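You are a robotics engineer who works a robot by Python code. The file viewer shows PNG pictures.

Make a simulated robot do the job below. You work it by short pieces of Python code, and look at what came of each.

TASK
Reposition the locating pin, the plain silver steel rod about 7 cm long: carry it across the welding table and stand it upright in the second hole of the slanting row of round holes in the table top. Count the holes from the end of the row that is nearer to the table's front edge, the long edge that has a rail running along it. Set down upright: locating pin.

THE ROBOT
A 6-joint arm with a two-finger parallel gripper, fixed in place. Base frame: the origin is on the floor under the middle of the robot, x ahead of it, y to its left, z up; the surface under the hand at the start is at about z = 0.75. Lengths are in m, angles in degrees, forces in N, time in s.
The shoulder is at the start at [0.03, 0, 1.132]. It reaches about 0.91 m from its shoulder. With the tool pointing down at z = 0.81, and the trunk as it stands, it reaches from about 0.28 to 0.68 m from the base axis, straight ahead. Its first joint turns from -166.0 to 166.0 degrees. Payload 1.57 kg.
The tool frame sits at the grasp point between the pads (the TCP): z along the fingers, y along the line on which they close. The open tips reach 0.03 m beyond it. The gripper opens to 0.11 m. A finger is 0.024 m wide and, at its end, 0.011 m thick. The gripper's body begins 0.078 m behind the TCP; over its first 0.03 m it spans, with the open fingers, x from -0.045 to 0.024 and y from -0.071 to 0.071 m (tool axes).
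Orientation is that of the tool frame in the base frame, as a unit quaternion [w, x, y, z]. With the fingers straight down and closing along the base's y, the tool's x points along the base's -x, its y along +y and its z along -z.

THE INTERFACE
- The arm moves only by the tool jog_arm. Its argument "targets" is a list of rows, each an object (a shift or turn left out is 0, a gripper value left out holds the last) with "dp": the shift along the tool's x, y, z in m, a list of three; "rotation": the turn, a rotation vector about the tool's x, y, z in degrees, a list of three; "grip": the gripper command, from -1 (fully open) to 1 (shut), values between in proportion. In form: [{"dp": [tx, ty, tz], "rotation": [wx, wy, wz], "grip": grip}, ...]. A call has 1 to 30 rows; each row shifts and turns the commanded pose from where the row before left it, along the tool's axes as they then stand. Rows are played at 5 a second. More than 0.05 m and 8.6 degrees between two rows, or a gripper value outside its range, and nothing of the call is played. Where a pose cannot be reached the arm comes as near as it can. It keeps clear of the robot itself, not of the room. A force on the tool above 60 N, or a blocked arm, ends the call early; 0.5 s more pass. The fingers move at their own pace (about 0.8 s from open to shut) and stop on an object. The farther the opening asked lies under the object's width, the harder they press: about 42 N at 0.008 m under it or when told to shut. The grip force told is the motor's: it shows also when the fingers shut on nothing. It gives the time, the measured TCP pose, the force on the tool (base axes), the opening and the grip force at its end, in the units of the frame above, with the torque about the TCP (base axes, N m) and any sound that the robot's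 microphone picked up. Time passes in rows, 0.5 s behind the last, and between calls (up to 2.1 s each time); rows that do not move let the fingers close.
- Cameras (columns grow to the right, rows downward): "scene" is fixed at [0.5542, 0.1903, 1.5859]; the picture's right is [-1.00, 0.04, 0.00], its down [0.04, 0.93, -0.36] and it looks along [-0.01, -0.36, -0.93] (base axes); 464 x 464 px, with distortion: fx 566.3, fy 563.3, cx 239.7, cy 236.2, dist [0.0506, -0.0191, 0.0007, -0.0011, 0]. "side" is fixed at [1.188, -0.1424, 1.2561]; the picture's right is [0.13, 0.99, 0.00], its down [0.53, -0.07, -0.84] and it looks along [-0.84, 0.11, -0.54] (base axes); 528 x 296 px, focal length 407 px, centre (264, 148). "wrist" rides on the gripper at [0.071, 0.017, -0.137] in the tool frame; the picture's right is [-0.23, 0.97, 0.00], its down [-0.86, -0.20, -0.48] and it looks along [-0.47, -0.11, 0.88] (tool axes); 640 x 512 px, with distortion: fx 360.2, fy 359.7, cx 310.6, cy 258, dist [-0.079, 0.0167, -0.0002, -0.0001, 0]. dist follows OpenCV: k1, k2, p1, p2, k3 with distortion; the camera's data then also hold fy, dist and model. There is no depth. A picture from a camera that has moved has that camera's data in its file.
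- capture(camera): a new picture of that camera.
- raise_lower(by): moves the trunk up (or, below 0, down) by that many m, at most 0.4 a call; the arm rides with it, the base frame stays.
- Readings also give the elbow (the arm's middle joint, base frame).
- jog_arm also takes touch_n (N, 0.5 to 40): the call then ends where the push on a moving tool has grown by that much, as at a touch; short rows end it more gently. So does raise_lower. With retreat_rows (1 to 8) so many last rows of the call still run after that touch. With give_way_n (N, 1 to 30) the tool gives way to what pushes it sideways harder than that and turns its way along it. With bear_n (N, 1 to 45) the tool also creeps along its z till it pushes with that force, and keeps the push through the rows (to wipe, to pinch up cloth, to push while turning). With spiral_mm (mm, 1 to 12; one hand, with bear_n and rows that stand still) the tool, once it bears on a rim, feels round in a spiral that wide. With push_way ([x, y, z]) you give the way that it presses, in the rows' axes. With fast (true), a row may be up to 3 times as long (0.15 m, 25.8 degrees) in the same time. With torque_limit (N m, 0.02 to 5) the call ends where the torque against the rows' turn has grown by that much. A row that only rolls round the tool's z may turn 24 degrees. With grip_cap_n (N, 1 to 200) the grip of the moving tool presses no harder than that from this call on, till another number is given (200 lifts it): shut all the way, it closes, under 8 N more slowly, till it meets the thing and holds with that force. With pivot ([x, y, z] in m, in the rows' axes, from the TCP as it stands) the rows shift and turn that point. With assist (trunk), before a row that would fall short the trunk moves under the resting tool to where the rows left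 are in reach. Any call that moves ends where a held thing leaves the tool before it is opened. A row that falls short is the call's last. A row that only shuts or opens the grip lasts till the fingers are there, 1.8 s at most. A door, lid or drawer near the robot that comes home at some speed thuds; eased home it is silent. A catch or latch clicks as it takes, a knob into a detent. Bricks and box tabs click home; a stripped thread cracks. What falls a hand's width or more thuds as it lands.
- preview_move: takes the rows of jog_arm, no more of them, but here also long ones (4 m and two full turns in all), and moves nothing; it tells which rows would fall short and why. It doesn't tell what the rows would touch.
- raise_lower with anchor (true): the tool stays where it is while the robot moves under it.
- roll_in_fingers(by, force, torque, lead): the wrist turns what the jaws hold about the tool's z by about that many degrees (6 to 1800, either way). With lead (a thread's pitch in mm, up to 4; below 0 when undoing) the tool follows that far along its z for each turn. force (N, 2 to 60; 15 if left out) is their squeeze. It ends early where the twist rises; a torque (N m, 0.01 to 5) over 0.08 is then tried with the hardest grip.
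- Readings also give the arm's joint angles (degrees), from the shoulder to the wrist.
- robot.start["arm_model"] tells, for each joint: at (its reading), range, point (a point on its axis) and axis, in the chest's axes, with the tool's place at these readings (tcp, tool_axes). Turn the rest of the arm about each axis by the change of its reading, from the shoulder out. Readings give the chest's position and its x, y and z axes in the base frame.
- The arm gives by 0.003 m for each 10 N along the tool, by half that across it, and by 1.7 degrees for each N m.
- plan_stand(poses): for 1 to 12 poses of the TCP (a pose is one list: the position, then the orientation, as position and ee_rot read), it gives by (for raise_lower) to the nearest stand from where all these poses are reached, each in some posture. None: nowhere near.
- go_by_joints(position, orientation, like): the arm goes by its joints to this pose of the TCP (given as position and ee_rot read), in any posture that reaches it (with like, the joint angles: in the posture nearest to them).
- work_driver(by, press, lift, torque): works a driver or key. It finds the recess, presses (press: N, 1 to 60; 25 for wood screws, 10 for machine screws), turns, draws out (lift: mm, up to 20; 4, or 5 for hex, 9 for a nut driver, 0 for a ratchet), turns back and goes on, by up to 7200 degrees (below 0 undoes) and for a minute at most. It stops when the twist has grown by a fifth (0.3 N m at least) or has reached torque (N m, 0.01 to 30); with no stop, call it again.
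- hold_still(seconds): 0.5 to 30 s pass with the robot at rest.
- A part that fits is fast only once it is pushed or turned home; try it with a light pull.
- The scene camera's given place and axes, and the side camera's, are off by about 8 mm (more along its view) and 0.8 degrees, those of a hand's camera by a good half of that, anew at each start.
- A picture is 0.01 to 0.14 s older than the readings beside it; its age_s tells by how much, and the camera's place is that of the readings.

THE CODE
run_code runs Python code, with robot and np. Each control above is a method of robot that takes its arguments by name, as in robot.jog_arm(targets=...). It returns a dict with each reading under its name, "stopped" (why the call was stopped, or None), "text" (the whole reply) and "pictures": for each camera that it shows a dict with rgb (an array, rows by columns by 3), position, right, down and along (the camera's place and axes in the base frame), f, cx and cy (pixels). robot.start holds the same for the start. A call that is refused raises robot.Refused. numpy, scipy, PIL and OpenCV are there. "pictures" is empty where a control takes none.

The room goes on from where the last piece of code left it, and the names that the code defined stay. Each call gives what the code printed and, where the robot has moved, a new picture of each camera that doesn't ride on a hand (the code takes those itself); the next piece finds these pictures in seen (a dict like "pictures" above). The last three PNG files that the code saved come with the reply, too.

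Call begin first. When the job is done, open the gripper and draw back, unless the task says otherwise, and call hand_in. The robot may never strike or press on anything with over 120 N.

Request:
begin()

```text
The code runs in /workdir/runs/start0.
t: 0.0
position: [0.4595, -0.2849, 0.9993]
ee_rot: [0.0, 0.0, 1.0, 0.001]
force: [-0.6, -0.3, 0.3]
torque: [-0.02, -0.02, 0.0]
gripper_width: 0.11
grip_force: 0.0
joint angles: [33.5, 36.1, 0.0, 87.5, -18.0, 66.1, -51.5]
elbow: [0.2207, -0.1284, 1.3863]
trunk travel left (down, up): [-0.125, 0.465]
chest position: [-0.0003, 0.0002, 1.132]
chest axes: [[1.0, 0.0002, 0.0], [-0.0002, 1.0, 0.0], [0.0, 0.0, 1.0]]
at 0 s; pictures: scene, side
```

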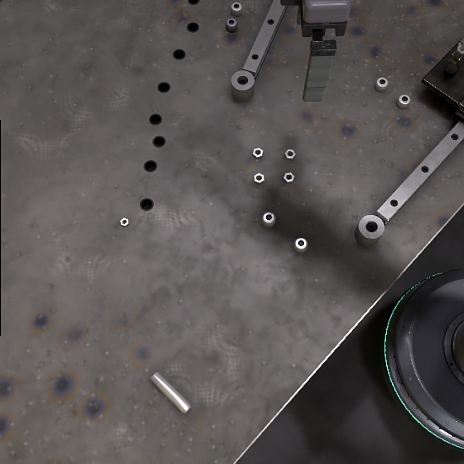

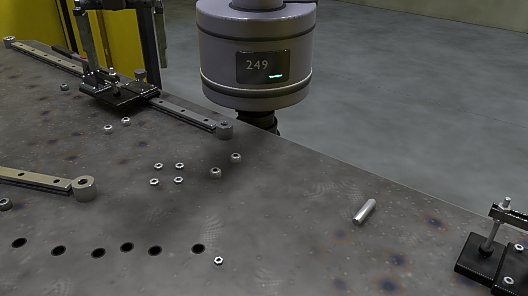

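```python
import numpy as np, cv2
from PIL import Image
print({k:v for k,v in robot.start.items() if k!='pictures'})
for k,p in robot.start['pictures'].items():
    print(k,{a:b for a,b in p.items() if a!='rgb'})
def save(p,name,scale=2,crop=None):
    im=Image.fromarray(p['rgb'] if isinstance(p,dict) else p)
    if crop: im=im.crop(crop)
    im=im.resize((int(im.width*scale),int(im.height*scale)),Image.LANCZOS); im.save(name)
r=robot.capture(camera='wrist')
w=r['pictures']['wrist']
print({a:b for a,b in w.items() if a!='rgb'})
save(w,'w.png',2)
save(robot.start['pictures']['scene'],'s.png',2.5)
save(robot.start['pictures']['side'],'d.png',2.5)
```

```text
{'stopped': None, 'text': 't: 0.0\nposition: [0.4595, -0.2849, 0.9993]\nee_rot: [0.0, 0.0, 1.0, 0.001]\nforce: [-0.6, -0.3, 0.3]\ntorque: [-0.02, -0.02, 0.0]\ngripper_width: 0.11\ngrip_force: 0.0\njoint angles: [33.5, 36.1, 0.0, 87.5, -18.0, 66.1, -51.5]\nelbow: [0.2207, -0.1284, 1.3863]\ntrunk travel left (down, up): [-0.125, 0.465]\nchest position: [-0.0003, 0.0002, 1.132]\nchest axes: [[1.0, 0.0002, 0.0], [-0.0002, 1.0, 0.0], [0.0, 0.0, 1.0]]', 't': 0.0, 'position': [0.4595, -0.2849, 0.9993], 'ee_rot': [0.0, 0.0, 1.0, 0.001], 'force': [-0.6, -0.3, 0.3], 'torque': [-0.02, -0.02, 0.0], 'gripper_width': 0.11, 'grip_force': 0.0, 'joint angles': [33.5, 36.1, 0.0, 87.5, -18.0, 66.1, -51.5], 'elbow': [0.2207, -0.1284, 1.3863], 'trunk travel left (down, up)': [-0.125, 0.465], 'chest position': [-0.0003, 0.0002, 1.132], 'chest axes': [[1.0, 0.0002, 0.0], [-0.0002, 1.0, 0.0], [0.0, 0.0, 1.0]], 'arm_model': {'at': [33.5, 36.15, 0.0, 87.51, -18.03, 66.08, -51.53], 'range': [[-164.0, 164.0], [-84.0, 118.0], [0.0, 0.0], [2.0, 147.0], [-164.0, 164.0], [-164.0, 164.0], [-172.0, 172.0]], 'point': [[0.03, 0.0, -0.1619], [0.03, 0.0,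 0.0], [0.0806, -0.0335, 0.0831], [0.2234, -0.128, 0.2556], [0.3107, -0.1857, 0.2298], [0.4602, -0.2847, 0.1104], [0.4602, -0.2847, 0.0404]], 'axis': [[0.0, 0.0, -1.0], [0.5519, 0.8339, 0.0], [0.0, 0.0, 0.0], [0.5519, 0.8339, 0.0], [0.6941, -0.4593, -0.5542], [0.6778, 0.5389, -0.5002], [-0.0001, -0.0001, -1.0]], 'slides': [False, False, False, False, False, False, False], 'tcp': [0.4602, -0.2847, -0.1326], 'tool_axes': [[-1.0, -0.0003, 0.0001], [-0.0003, 1.0, -0.0001], [-0.0001, -0.0001, -1.0]]}}
scene {'position': array([0.5542, 0.1903, 1.5859]), 'right': array([-0.9993,  0.0384,  0.    ]), 'down': array([ 0.0359,  0.9339, -0.3556]), 'along': array([-0.0137, -0.3554, -0.9346]), 'f': 566.3, 'cx': 239.7, 'cy': 236.2, 'fy': 563.3, 'dist': array([ 0.0506, -0.0191,  0.0007, -0.0011,  0.    ]), 'model': 'radial', 'age_s': 0.041}
wrist {'position': array([ 0.3877, -0.2667,  1.1357]), 'right': array([2.262e-01, 9.741e-01, 9.000e-04]), 'down': array([ 0.8553, -0.199 ,  0.4784]), 'along': array([ 0.4662, -0.1074, -0.8782]), 'f': 360.2, 'cx': 310.6, 'cy': 258.0, 'fy': 359.7, 'dist': array([-0.079 ,  0.0167, -0.0002, -0.0001,  0.    ]), 'model': 'radial', 'age_s': 0.027}
side {'position': array([ 1.188 , -0.1424,  1.2561]), 'right': array([0.1282, 0.9917, 0.    ]), 'down': array([ 0.5344, -0.0691, -0.8424]), 'along': array([-0.8354,  0.108 , -0.5389]), 'f': 406.6, 'cx': 264.0, 'cy': 148.0, 'age_s': 0.083}
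{'position': array([ 0.3877, -0.2667,  1.1357]), 'right': array([2.262e-01, 9.741e-01, 9.000e-04]), 'down': array([ 0.8553, -0.199 ,  0.4784]), 'along': array([ 0.4662, -0.1074, -0.8782]), 'f': 360.2, 'cx': 310.6, 'cy': 258.0, 'fy': 359.7, 'dist': array([-0.079 ,  0.0167, -0.0002, -0.0001,  0.    ]), 'model': 'radial', 'age_s': 0.027}
at 0 s; pictures: w.png, s.png, d.png
```

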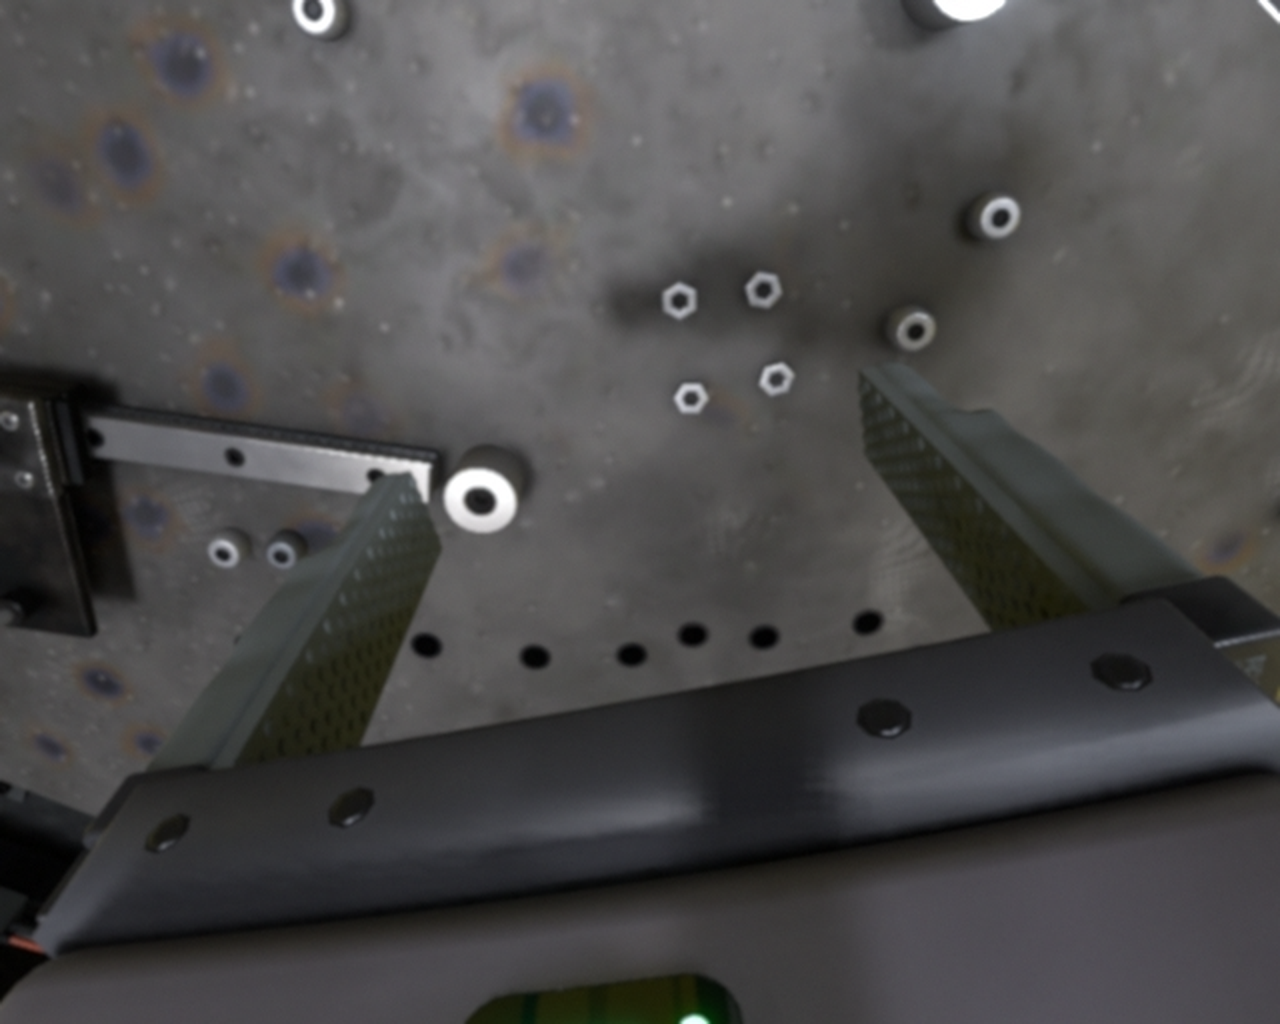

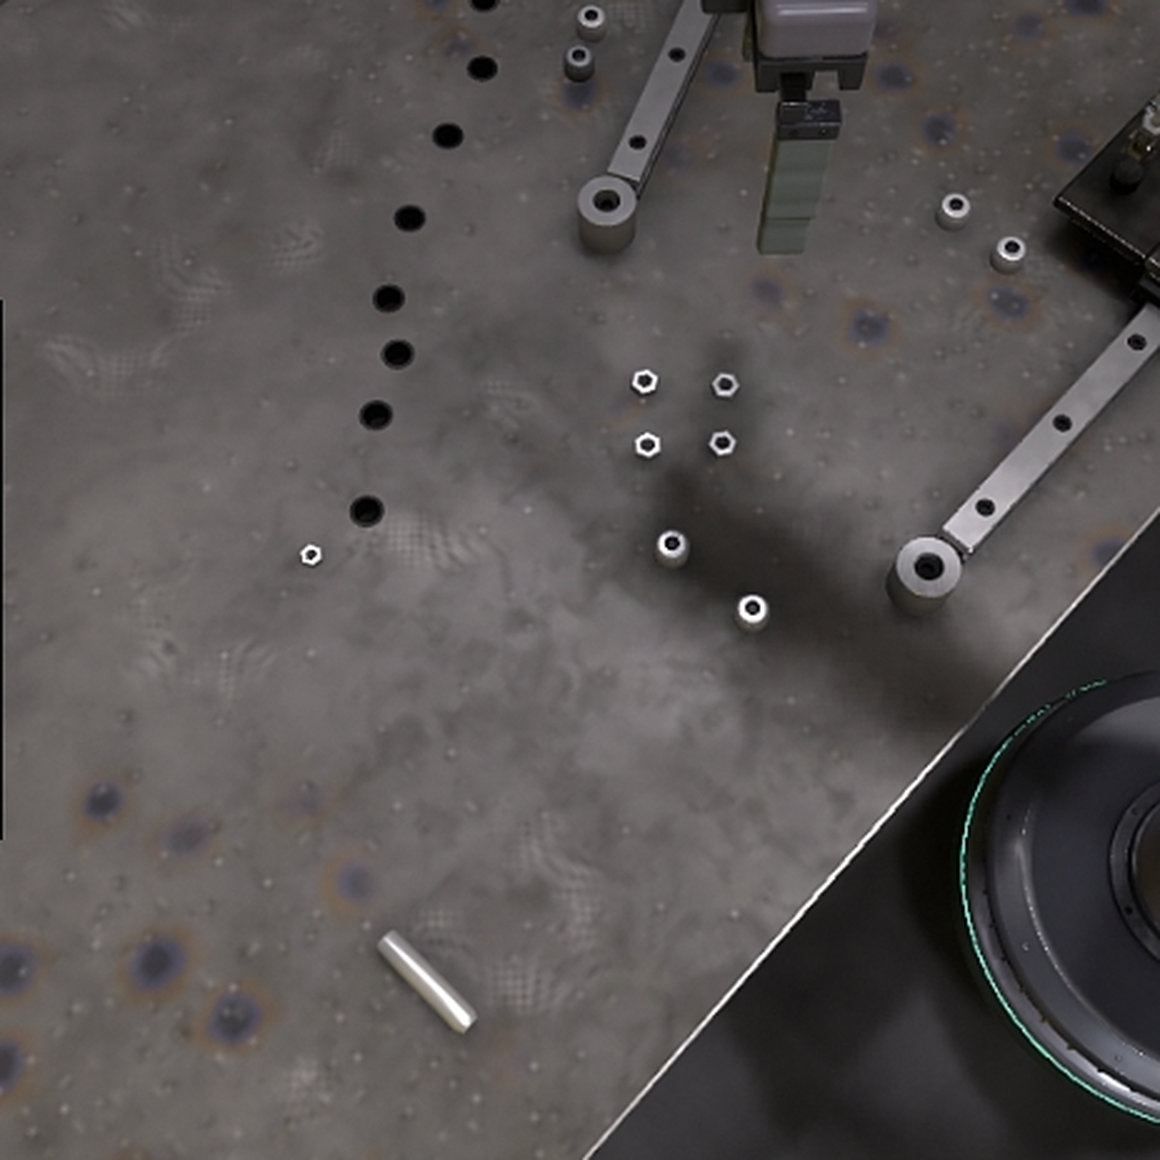

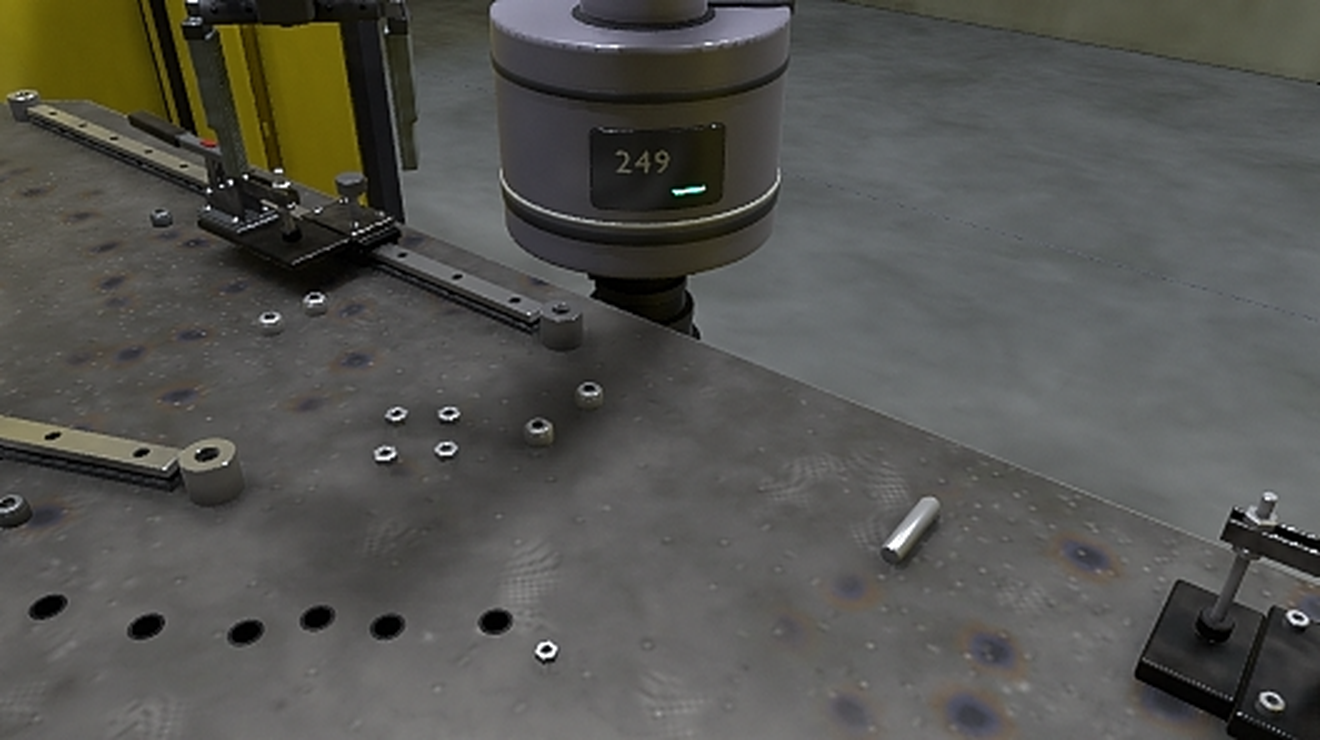

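```python
from scipy.spatial.transform import Rotation as Rot
def ray(p,uv):
    K=np.array([[p['f'],0,p['cx']],[0,p.get('fy',p['f']),p['cy']],[0,0,1.]])
    d=np.array(p.get('dist',np.zeros(5)),float)
    n=cv2.undistortPoints(np.array([[uv]],float),K,d)[0,0]
    v=n[0]*np.array(p['right'])+n[1]*np.array(p['down'])+np.array(p['along'])
    return np.array(p['position'],float),v/np.linalg.norm(v)
def onz(p,uv,z=0.75):
    o,v=ray(p,uv); return o+v*(z-o[2])/v[2]
def proj(p,X):
    X=np.atleast_2d(X)-np.array(p['position'])
    c=np.stack([X@np.array(p['right']),X@np.array(p['down']),X@np.array(p['along'])],1)
    K=np.array([[p['f'],0,p['cx']],[0,p.get('fy',p['f']),p['cy']],[0,0,1.]])
    d=np.array(p.get('dist',np.zeros(5)),float)
    return cv2.projectPoints(c,np.zeros(3),np.zeros(3),K,d)[0][:,0]
def tri(obs):
    A=np.zeros((3,3));b=np.zeros(3)
    for p,uv in obs:
        o,v=ray(p,uv);M=np.eye(3)-np.outer(v,v);A+=M;b+=M@o
    X=np.linalg.solve(A,b)
    return X,[np.linalg.norm(np.cross(X-ray(p,uv)[0],ray(p,uv)[1])) for p,uv in obs]
S0=robot.start['pictures']['scene'];D0=robot.start['pictures']['side'];W0=w
np.set_printoptions(precision=4,suppress=True)
hs=[(367,511),(376,415),(398,353),(389,298),(410,218),(448,135),(482,68),(484,0)]
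hd=[(495,621),(387,626),(317,617),(245,632),(146,626),(48,607)]
hw=[(868,622),(764,637),(693,635),(632,654),(535,657),(427,645)]
f=lambda a,s:((a[0]+.5)/s-.5,(a[1]+.5)/s-.5)
e1=onz(S0,f((1160,508),2.5));e2=onz(S0,f((585,1160),2.5))
ed=(e2-e1)/np.linalg.norm(e2-e1);print('edge',e1,e2,ed)
for i,h in enumerate(hs):
    X=onz(S0,f(h,2.5));print(i,X,'dist edge',np.cross(ed,X-e1)[2])
    if i<6: print('   ',onz(D0,f(hd[i],2.5)),onz(W0,f(hw[i],2)),tri([(S0,f(h,2.5)),(D0,f(hd[i],2.5)),(W0,f(hw[i],2))]))
for a,b in [((388,940),(890,553)),((467,1023),(930,505))]:
    print('pin',onz(S0,f(a,2.5),.758),onz(D0,f(b,2.5),.758),tri([(S0,f(a,2.5)),(D0,f(b,2.5))]))
```

```text
edge [ 0.1803 -0.1713  0.75  ] [0.5627 0.2044 0.75  ] [0.7133 0.7008 0.    ]
0 [ 0.6899 -0.189   0.75  ] dist edge -0.36969342291948254
    [ 0.6965 -0.1904  0.75  ] [ 0.7085 -0.1712  0.75  ] (array([ 0.6958, -0.1832,  0.7582]), [np.float64(0.007533864620698228), np.float64(0.00922956443227281), np.float64(0.0101597056637901)])
1 [ 0.6852 -0.2587  0.75  ] dist edge -0.41617242698421053
    [ 0.6918 -0.2614  0.75  ] [ 0.7046 -0.2413  0.75  ] (array([ 0.692 , -0.2521,  0.7584]), [np.float64(0.008355930614035093), np.float64(0.00991585865148381), np.float64(0.011015411092923871)])
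2 [ 0.6712 -0.3053  0.75  ] dist edge -0.4395900895231748
    [ 0.6776 -0.3087  0.75  ] [ 0.6918 -0.2877  0.75  ] (array([ 0.679 , -0.2979,  0.759 ]), [np.float64(0.009275637156013273), np.float64(0.010387263505353768), np.float64(0.011673771134907314)])
3 [ 0.6777 -0.3486  0.75  ] dist edge -0.4751237541554343
    [ 0.6852 -0.3537  0.75  ] [ 0.6983 -0.3312  0.75  ] (array([ 0.6863, -0.3413,  0.7581]), [np.float64(0.0099947499217531), np.float64(0.011118209439021476), np.float64(0.012565821128398269)])
4 [ 0.6638 -0.4133  0.75  ] dist edge -0.5114885588669403
    [ 0.6713 -0.4199  0.75  ] [ 0.686  -0.3966  0.75  ] (array([ 0.6739, -0.4056,  0.7581]), [np.float64(0.011255089959216322), np.float64(0.01142855259186819), np.float64(0.013100394132468997)])
5 [ 0.6371 -0.4831  0.75  ] dist edge -0.5425059136014831
    [ 0.6448 -0.4909  0.75  ] [ 0.6597 -0.4657  0.75  ] (array([ 0.6486, -0.4747,  0.7575]), [np.float64(0.01245792854556232), np.float64(0.011641461491476478), np.float64(0.014018722017120006)])
6 [ 0.6121 -0.5417  0.75  ] dist edge -0.5667998441274228
7 [ 0.6099 -0.6043  0.75  ] dist edge -0.6098918057352118
pin [0.6708 0.0842 0.758 ] [0.6749 0.0881 0.758 ] (array([0.6722, 0.0864, 0.7566]), [np.float64(0.0026549695464220912), np.float64(0.0026549695464221654)])
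pin [0.626  0.1313 0.758 ] [0.6281 0.1346 0.758 ] (array([0.6269, 0.133 , 0.7578]), [np.float64(0.00192767182364582), np.float64(0.0019276718236459912)])
at 0 s; pictures: none, as the robot has not moved
```

```python
def q2R(q): return Rot.from_quat([q[1],q[2],q[3],q[0]]).as_matrix()
def R2q(R):
    q=Rot.from_matrix(R).as_quat(); return [float(q[3]),float(q[0]),float(q[1]),float(q[2])]
def Rz(a): return Rot.from_euler('z',a,degrees=True).as_matrix()
def Ry(a): return Rot.from_euler('y',a,degrees=True).as_matrix()
def Rx(a): return Rot.from_euler('x',a,degrees=True).as_matrix()
RD=np.array([[-1,0,0],[0,1,0],[0,0,-1.]])
def ori(yaw,tilt,roll=0):
    # tool z tilted by tilt toward heading yaw; roll 0: camera on the back/under side
    return Rz(yaw)@Ry(-tilt)@RD@Rz(roll)
last=robot.start
def pose(r=None):
    r=r or last
    return np.array(r['position']),q2R(r['ee_rot'])
def rows_to(p0,R0,p1,R1,step=0.03,ang=6,grip=None):
    rv=Rot.from_matrix(R0.T@R1).as_rotvec()
    n=int(max(1,np.ceil(np.linalg.norm(p1-p0)/step),np.ceil(np.degrees(np.linalg.norm(rv))/ang)))
    rows=[];R=R0.copy()
    for i in range(n):
        row={'dp':[float(x) for x in R.T@((p1-p0)/n)],'rotation':[float(x) for x in np.degrees(rv/n)]}
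        if grip is not None: row['grip']=grip
        rows.append(row);R=R@Rot.from_rotvec(rv/n).as_matrix()
    return rows
def brief(r):
    print('t',r['t'],'pos',r['position'],'q',r['ee_rot'],'F',r['force'],'T',r['torque'],'w',r['gripper_width'],r['grip_force'],'J',r['joint angles'],'stop',r['stopped'])
def move(p1,R1=None,step=0.03,ang=6,quiet=False,**kw):
    global last
    p0,R0=pose()
    if R1 is None:R1=R0
    rows=rows_to(p0,R0,np.array(p1,float),R1,step,ang)
    while rows:
        last=robot.jog_arm(targets=rows[:30],**kw);rows=rows[30:]
        if last['stopped']:break
    p,R=pose()
    if not quiet:
        brief(last);print('  err',p-p1,np.degrees(Rot.from_matrix(R@R1.T).as_rotvec()))
    return last
def prev(p1,R1):
    p0,R0=pose()
    r=robot.preview_move(targets=rows_to(p0,R0,np.array(p1,float),R1,0.05,8)[:30]);print(r['text']);return r
shots=[]
def shot(name=None,scale=2):
    global last
    r=robot.capture(camera='wrist');p=dict(r['pictures']['wrist'])
    if 'position' in r and 'ee_rot' in r: last=r
    p['tp'],p['tR']=pose();shots.append(p)
    if name: save(p,name,scale)
    print('shot',len(shots)-1)
    return p
print(robot.capture(camera='wrist')['text'])
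shot()
prev([0.58,-0.28,1.02],ori(-20,25))
```

```text
taken
shot 0
every row is in reach
at 0 s; pictures: scene, side
```

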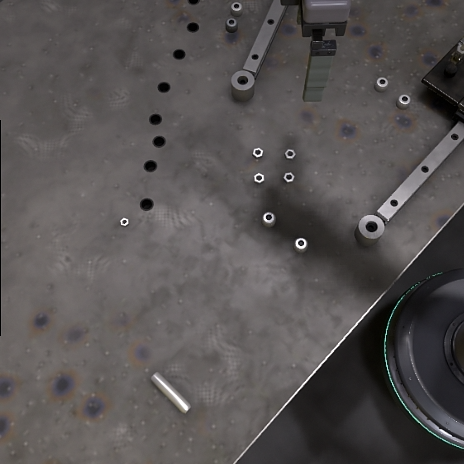

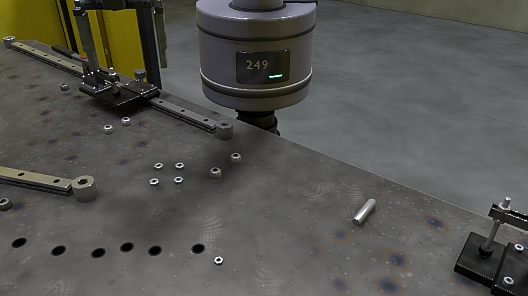

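```python
move([0.56,-0.28,1.05],ori(-35,30))
shot('a.png')
move([0.56,-0.22,1.02],ori(0,15))
shot('b.png')
```

```text
t 2.2 pos [0.5617, -0.2796, 1.0496] q [0.247, 0.289, 0.921, -0.08] F [0.8, 0.0, -0.4] T [-0.02, -0.01, 0.02] w 0.11 0.0 J [25.8, 29.3, 0.0, 96.1, -18.5, 29.4, 10.3] stop None
  err [ 0.0017  0.0004 -0.0004] [-0.2779  0.0622  0.0868]
shot 1
t 4.0 pos [0.5589, -0.2201, 1.0205] q [0.13, 0.002, 0.992, -0.001] F [0.3, 0.2, -0.6] T [-0.01, 0.0, -0.01] w 0.11 0.0 J [25.3, 35.1, 0.0, 86.8, -4.9, 52.2, -44.5] stop None
  err [-0.0011 -0.0001  0.0005] [-0.0837  0.0681 -0.2421]
shot 2
at 4 s; pictures: scene, side, a.png, b.png
```

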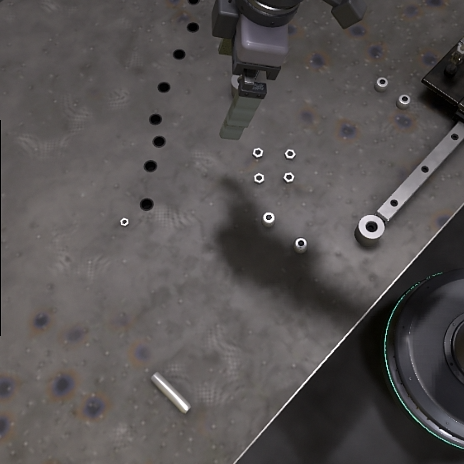

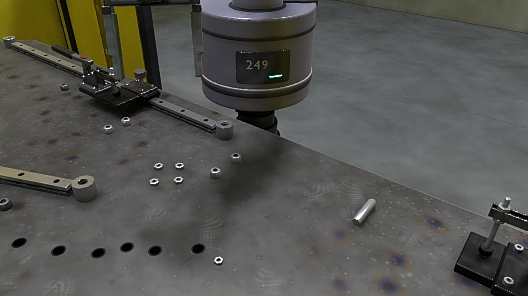

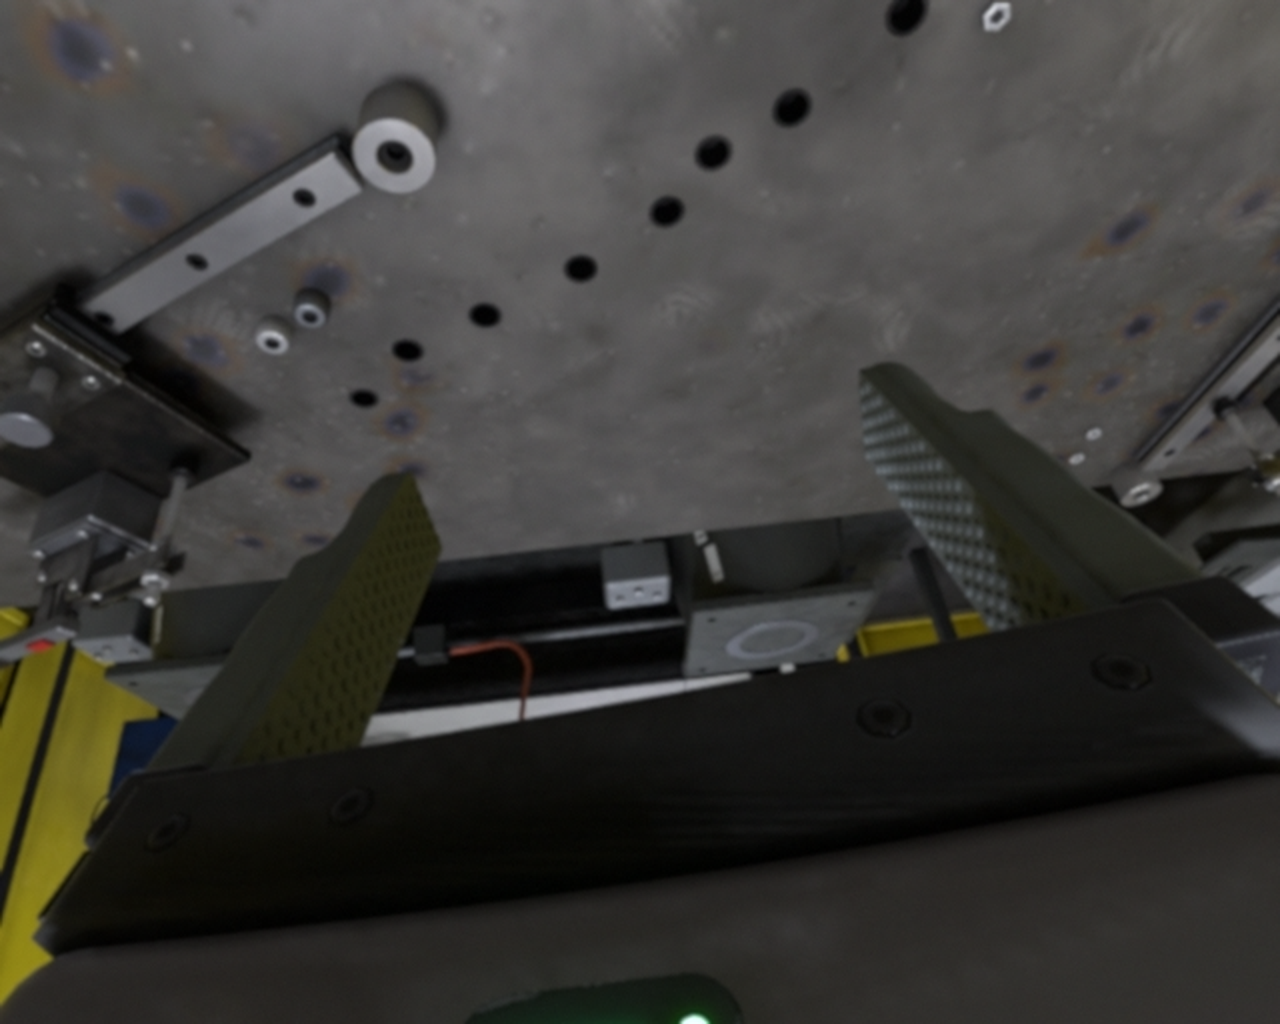

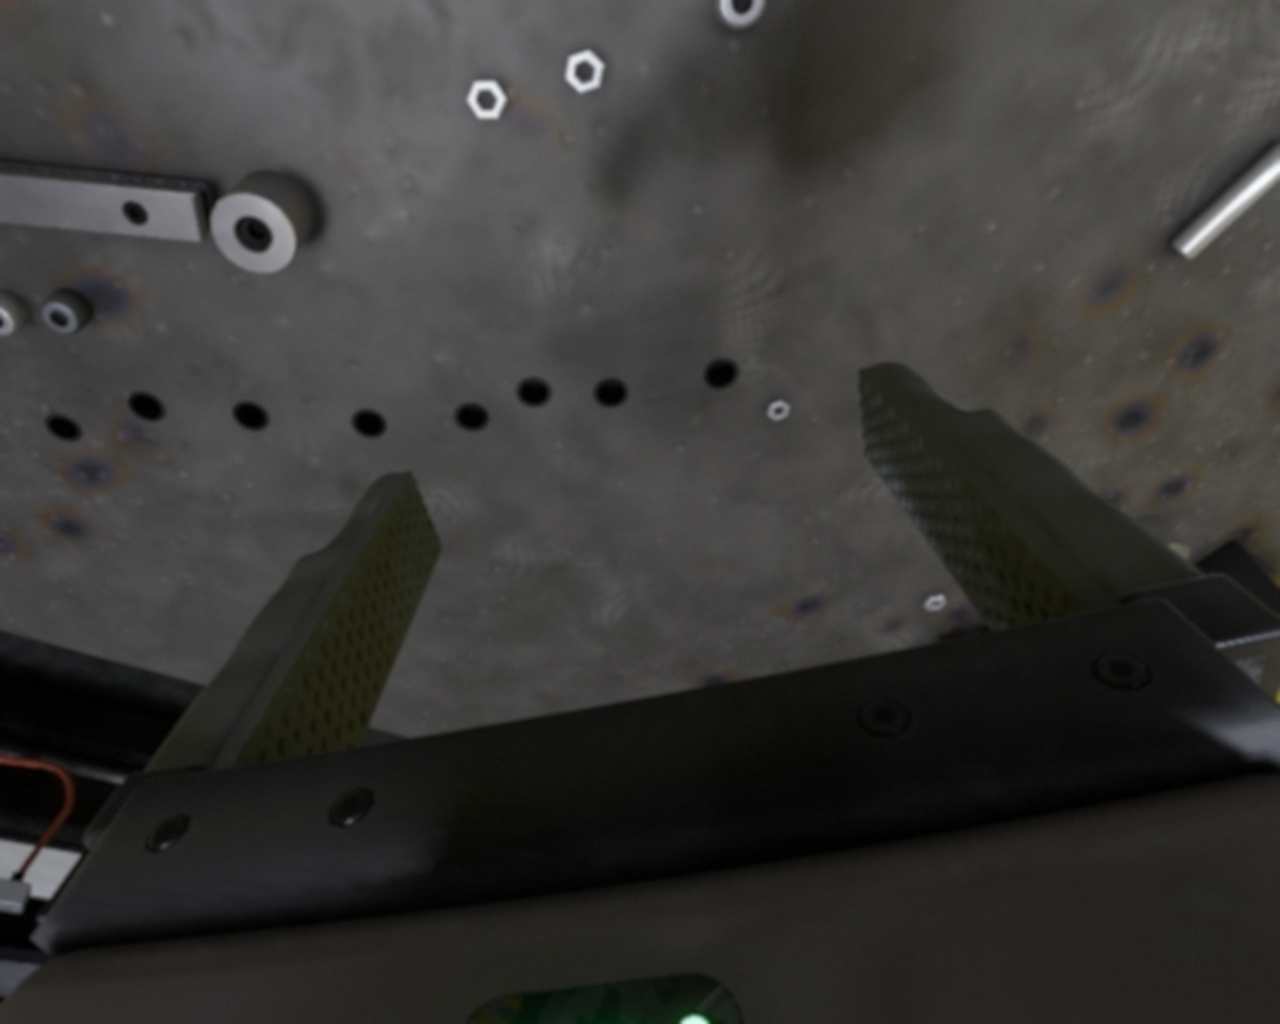

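```python
move([0.63,-0.25,0.86],ori(-20,10)); shot('a.png')
move([0.63,-0.29,0.87],ori(25,15)); shot('b.png')
move([0.65,-0.20,0.87],ori(-65,20)); shot('c.png')
```

```text
t 6.0 pos [0.6301, -0.2479, 0.8601] q [0.085, 0.169, 0.982, -0.013] F [0.1, 0.2, 0.3] T [-0.01, 0.03, -0.01] w 0.11 0.1 J [22.8, 64.4, 0.0, 59.9, -13.1, 53.4, -17.9] stop None
  err [0.0001 0.0021 0.0001] [0.2188 0.0673 0.4864]
shot 3
t 8.1 pos [0.6293, -0.2909, 0.8707] q [0.129, -0.214, 0.968, 0.027] F [-0.6, 0.1, 1.0] T [0.0, 0.01, 0.0] w 0.11 0.1 J [30.3, 68.4, 0.0, 50.5, -1.4, 62.2, -80.5] stop None
  err [-0.0007 -0.0009  0.0007] [-0.0918 -0.2019 -0.0899]
shot 4
t 11.8 pos [0.6509, -0.2006, 0.8685] q [0.146, 0.531, 0.829, -0.093] F [-0.1, -0.2, -0.1] T [0.0, -0.03, -0.02] w 0.11 0.1 J [12.1, 63.1, 0.0, 63.1, -36.6, 51.2, 55.1] stop None
  err [ 0.0009 -0.0006 -0.0015] [ 0.0706 -0.0215 -0.2729]
shot 5
at 12 s; pictures: scene, side, a.png, b.png, c.png
```

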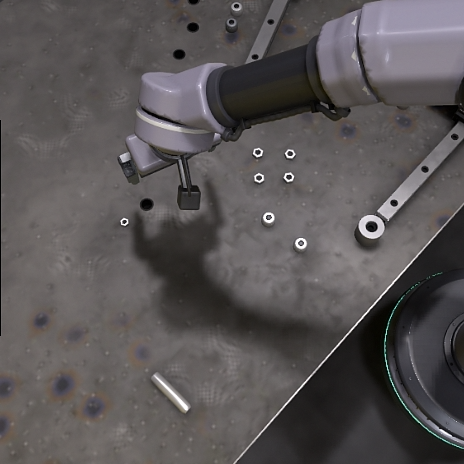

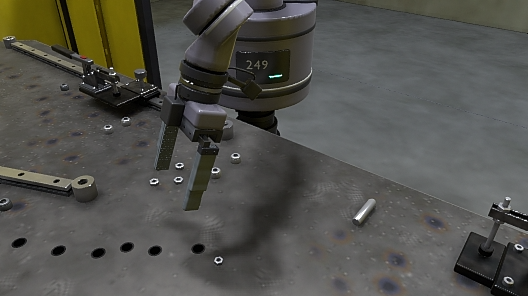

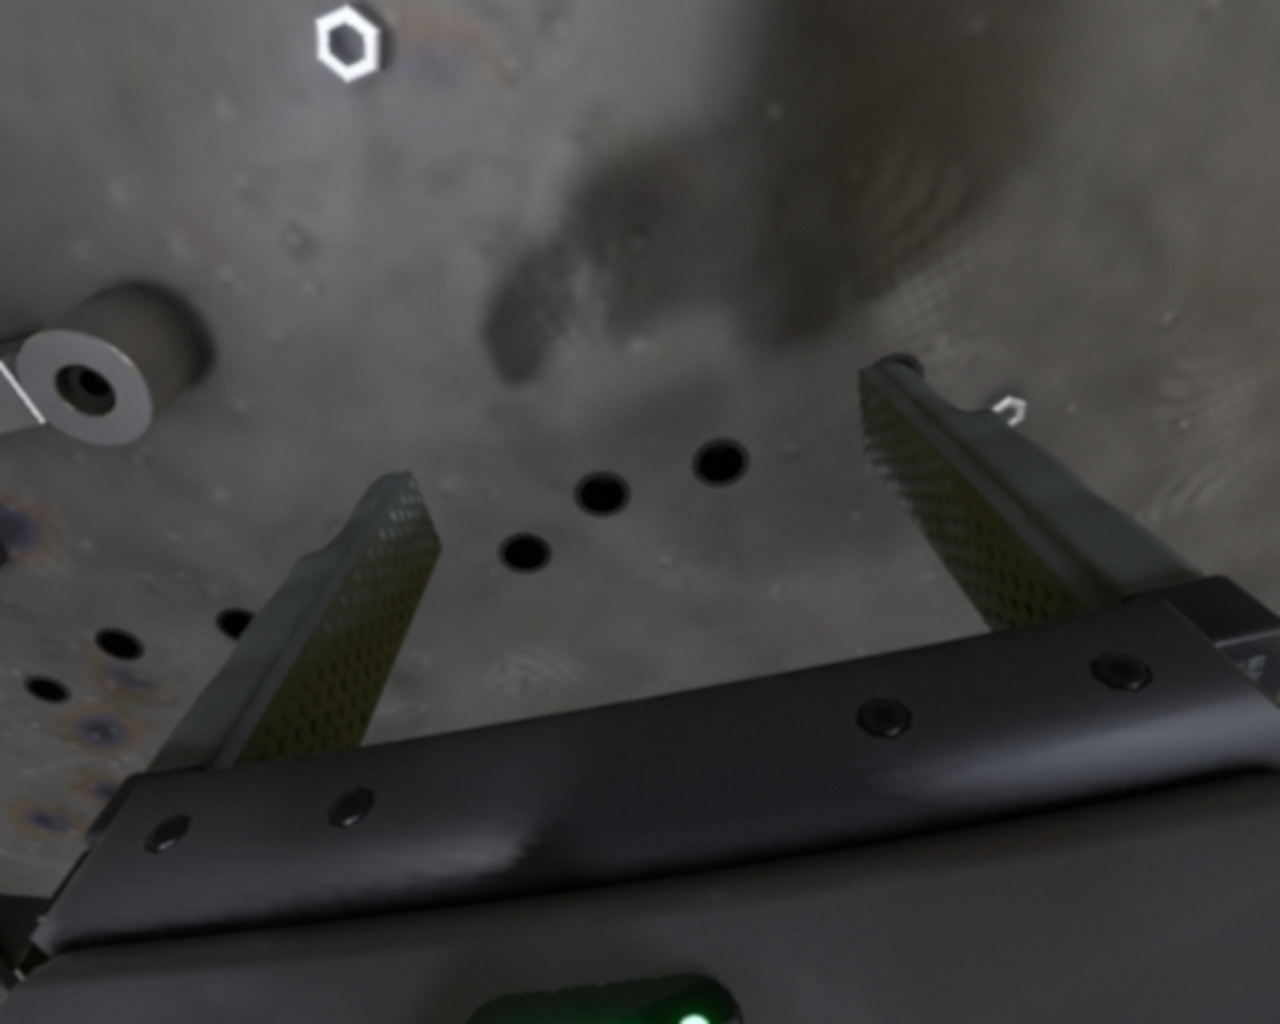

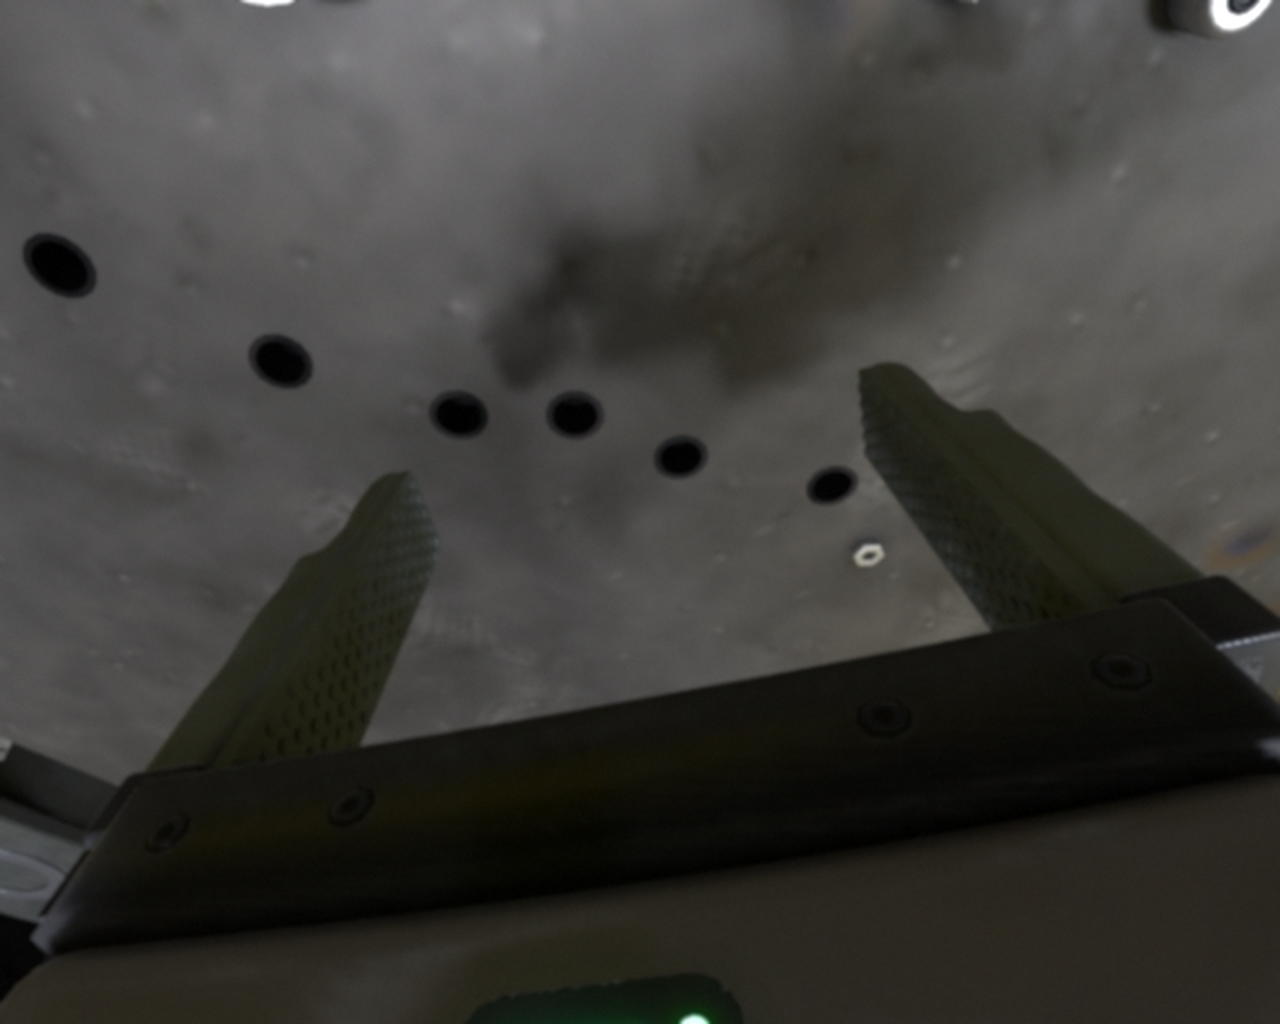

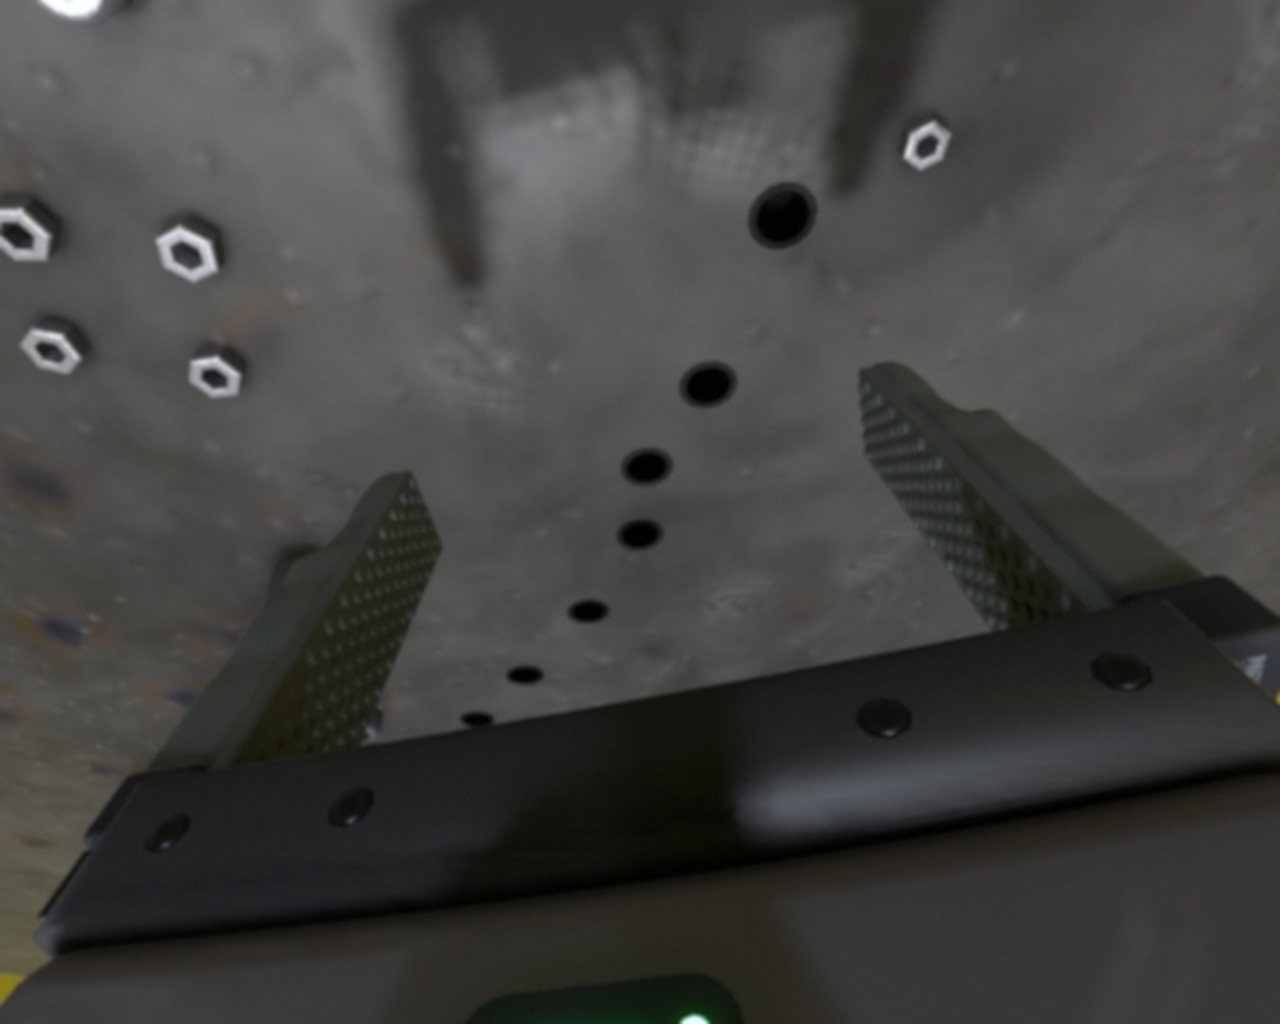

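```python
move([0.69,-0.22,0.90],ori(-95,15)); shot('a.png',1.5)
move([0.70,-0.255,0.88],ori(-20,45)); shot('b.png',1.5)
move([0.685,-0.25,0.825],ori(-20,45)); shot('c.png',1.5)
```

```text
t 13.2 pos [0.6814, -0.2156, 0.8938] q [0.103, 0.686, 0.713, -0.097] F [0.0, 0.2, 0.0] T [-0.03, 0.05, -0.03] w 0.11 0.1 J [12.9, 82.3, 0.0, 14.1, -44.4, 95.0, 48.4] stop None
  err [-0.0086  0.0044 -0.0062] [-1.2796 -0.141   7.2336]
shot 6
t 16.5 pos [0.6983, -0.2519, 0.8794] q [0.36, 0.201, 0.908, -0.068] F [0.4, 0.8, -0.6] T [-0.01, -0.03, -0.02] w 0.11 0.1 J [19.9, 57.7, 0.0, 80.4, -116.8, 2.9, 119.6] stop None
  err [-0.0017  0.0031 -0.0006] [ 1.8883  1.3998 -4.4625]
shot 7
t 17.6 pos [0.6936, -0.2509, 0.855] q [0.365, 0.185, 0.909, -0.072] F [0.3, -0.3, 0.1] T [0.0, 0.04, 0.01] w 0.11 0.1 J [20.1, 60.1, 0.0, 81.5, -162.7, 6.6, 161.7] stop None
  err [ 0.0086 -0.0009  0.03  ] [ 0.6949  1.1167 -2.9091]
shot 8
at 18 s; pictures: scene, side, a.png, b.png, c.png
```

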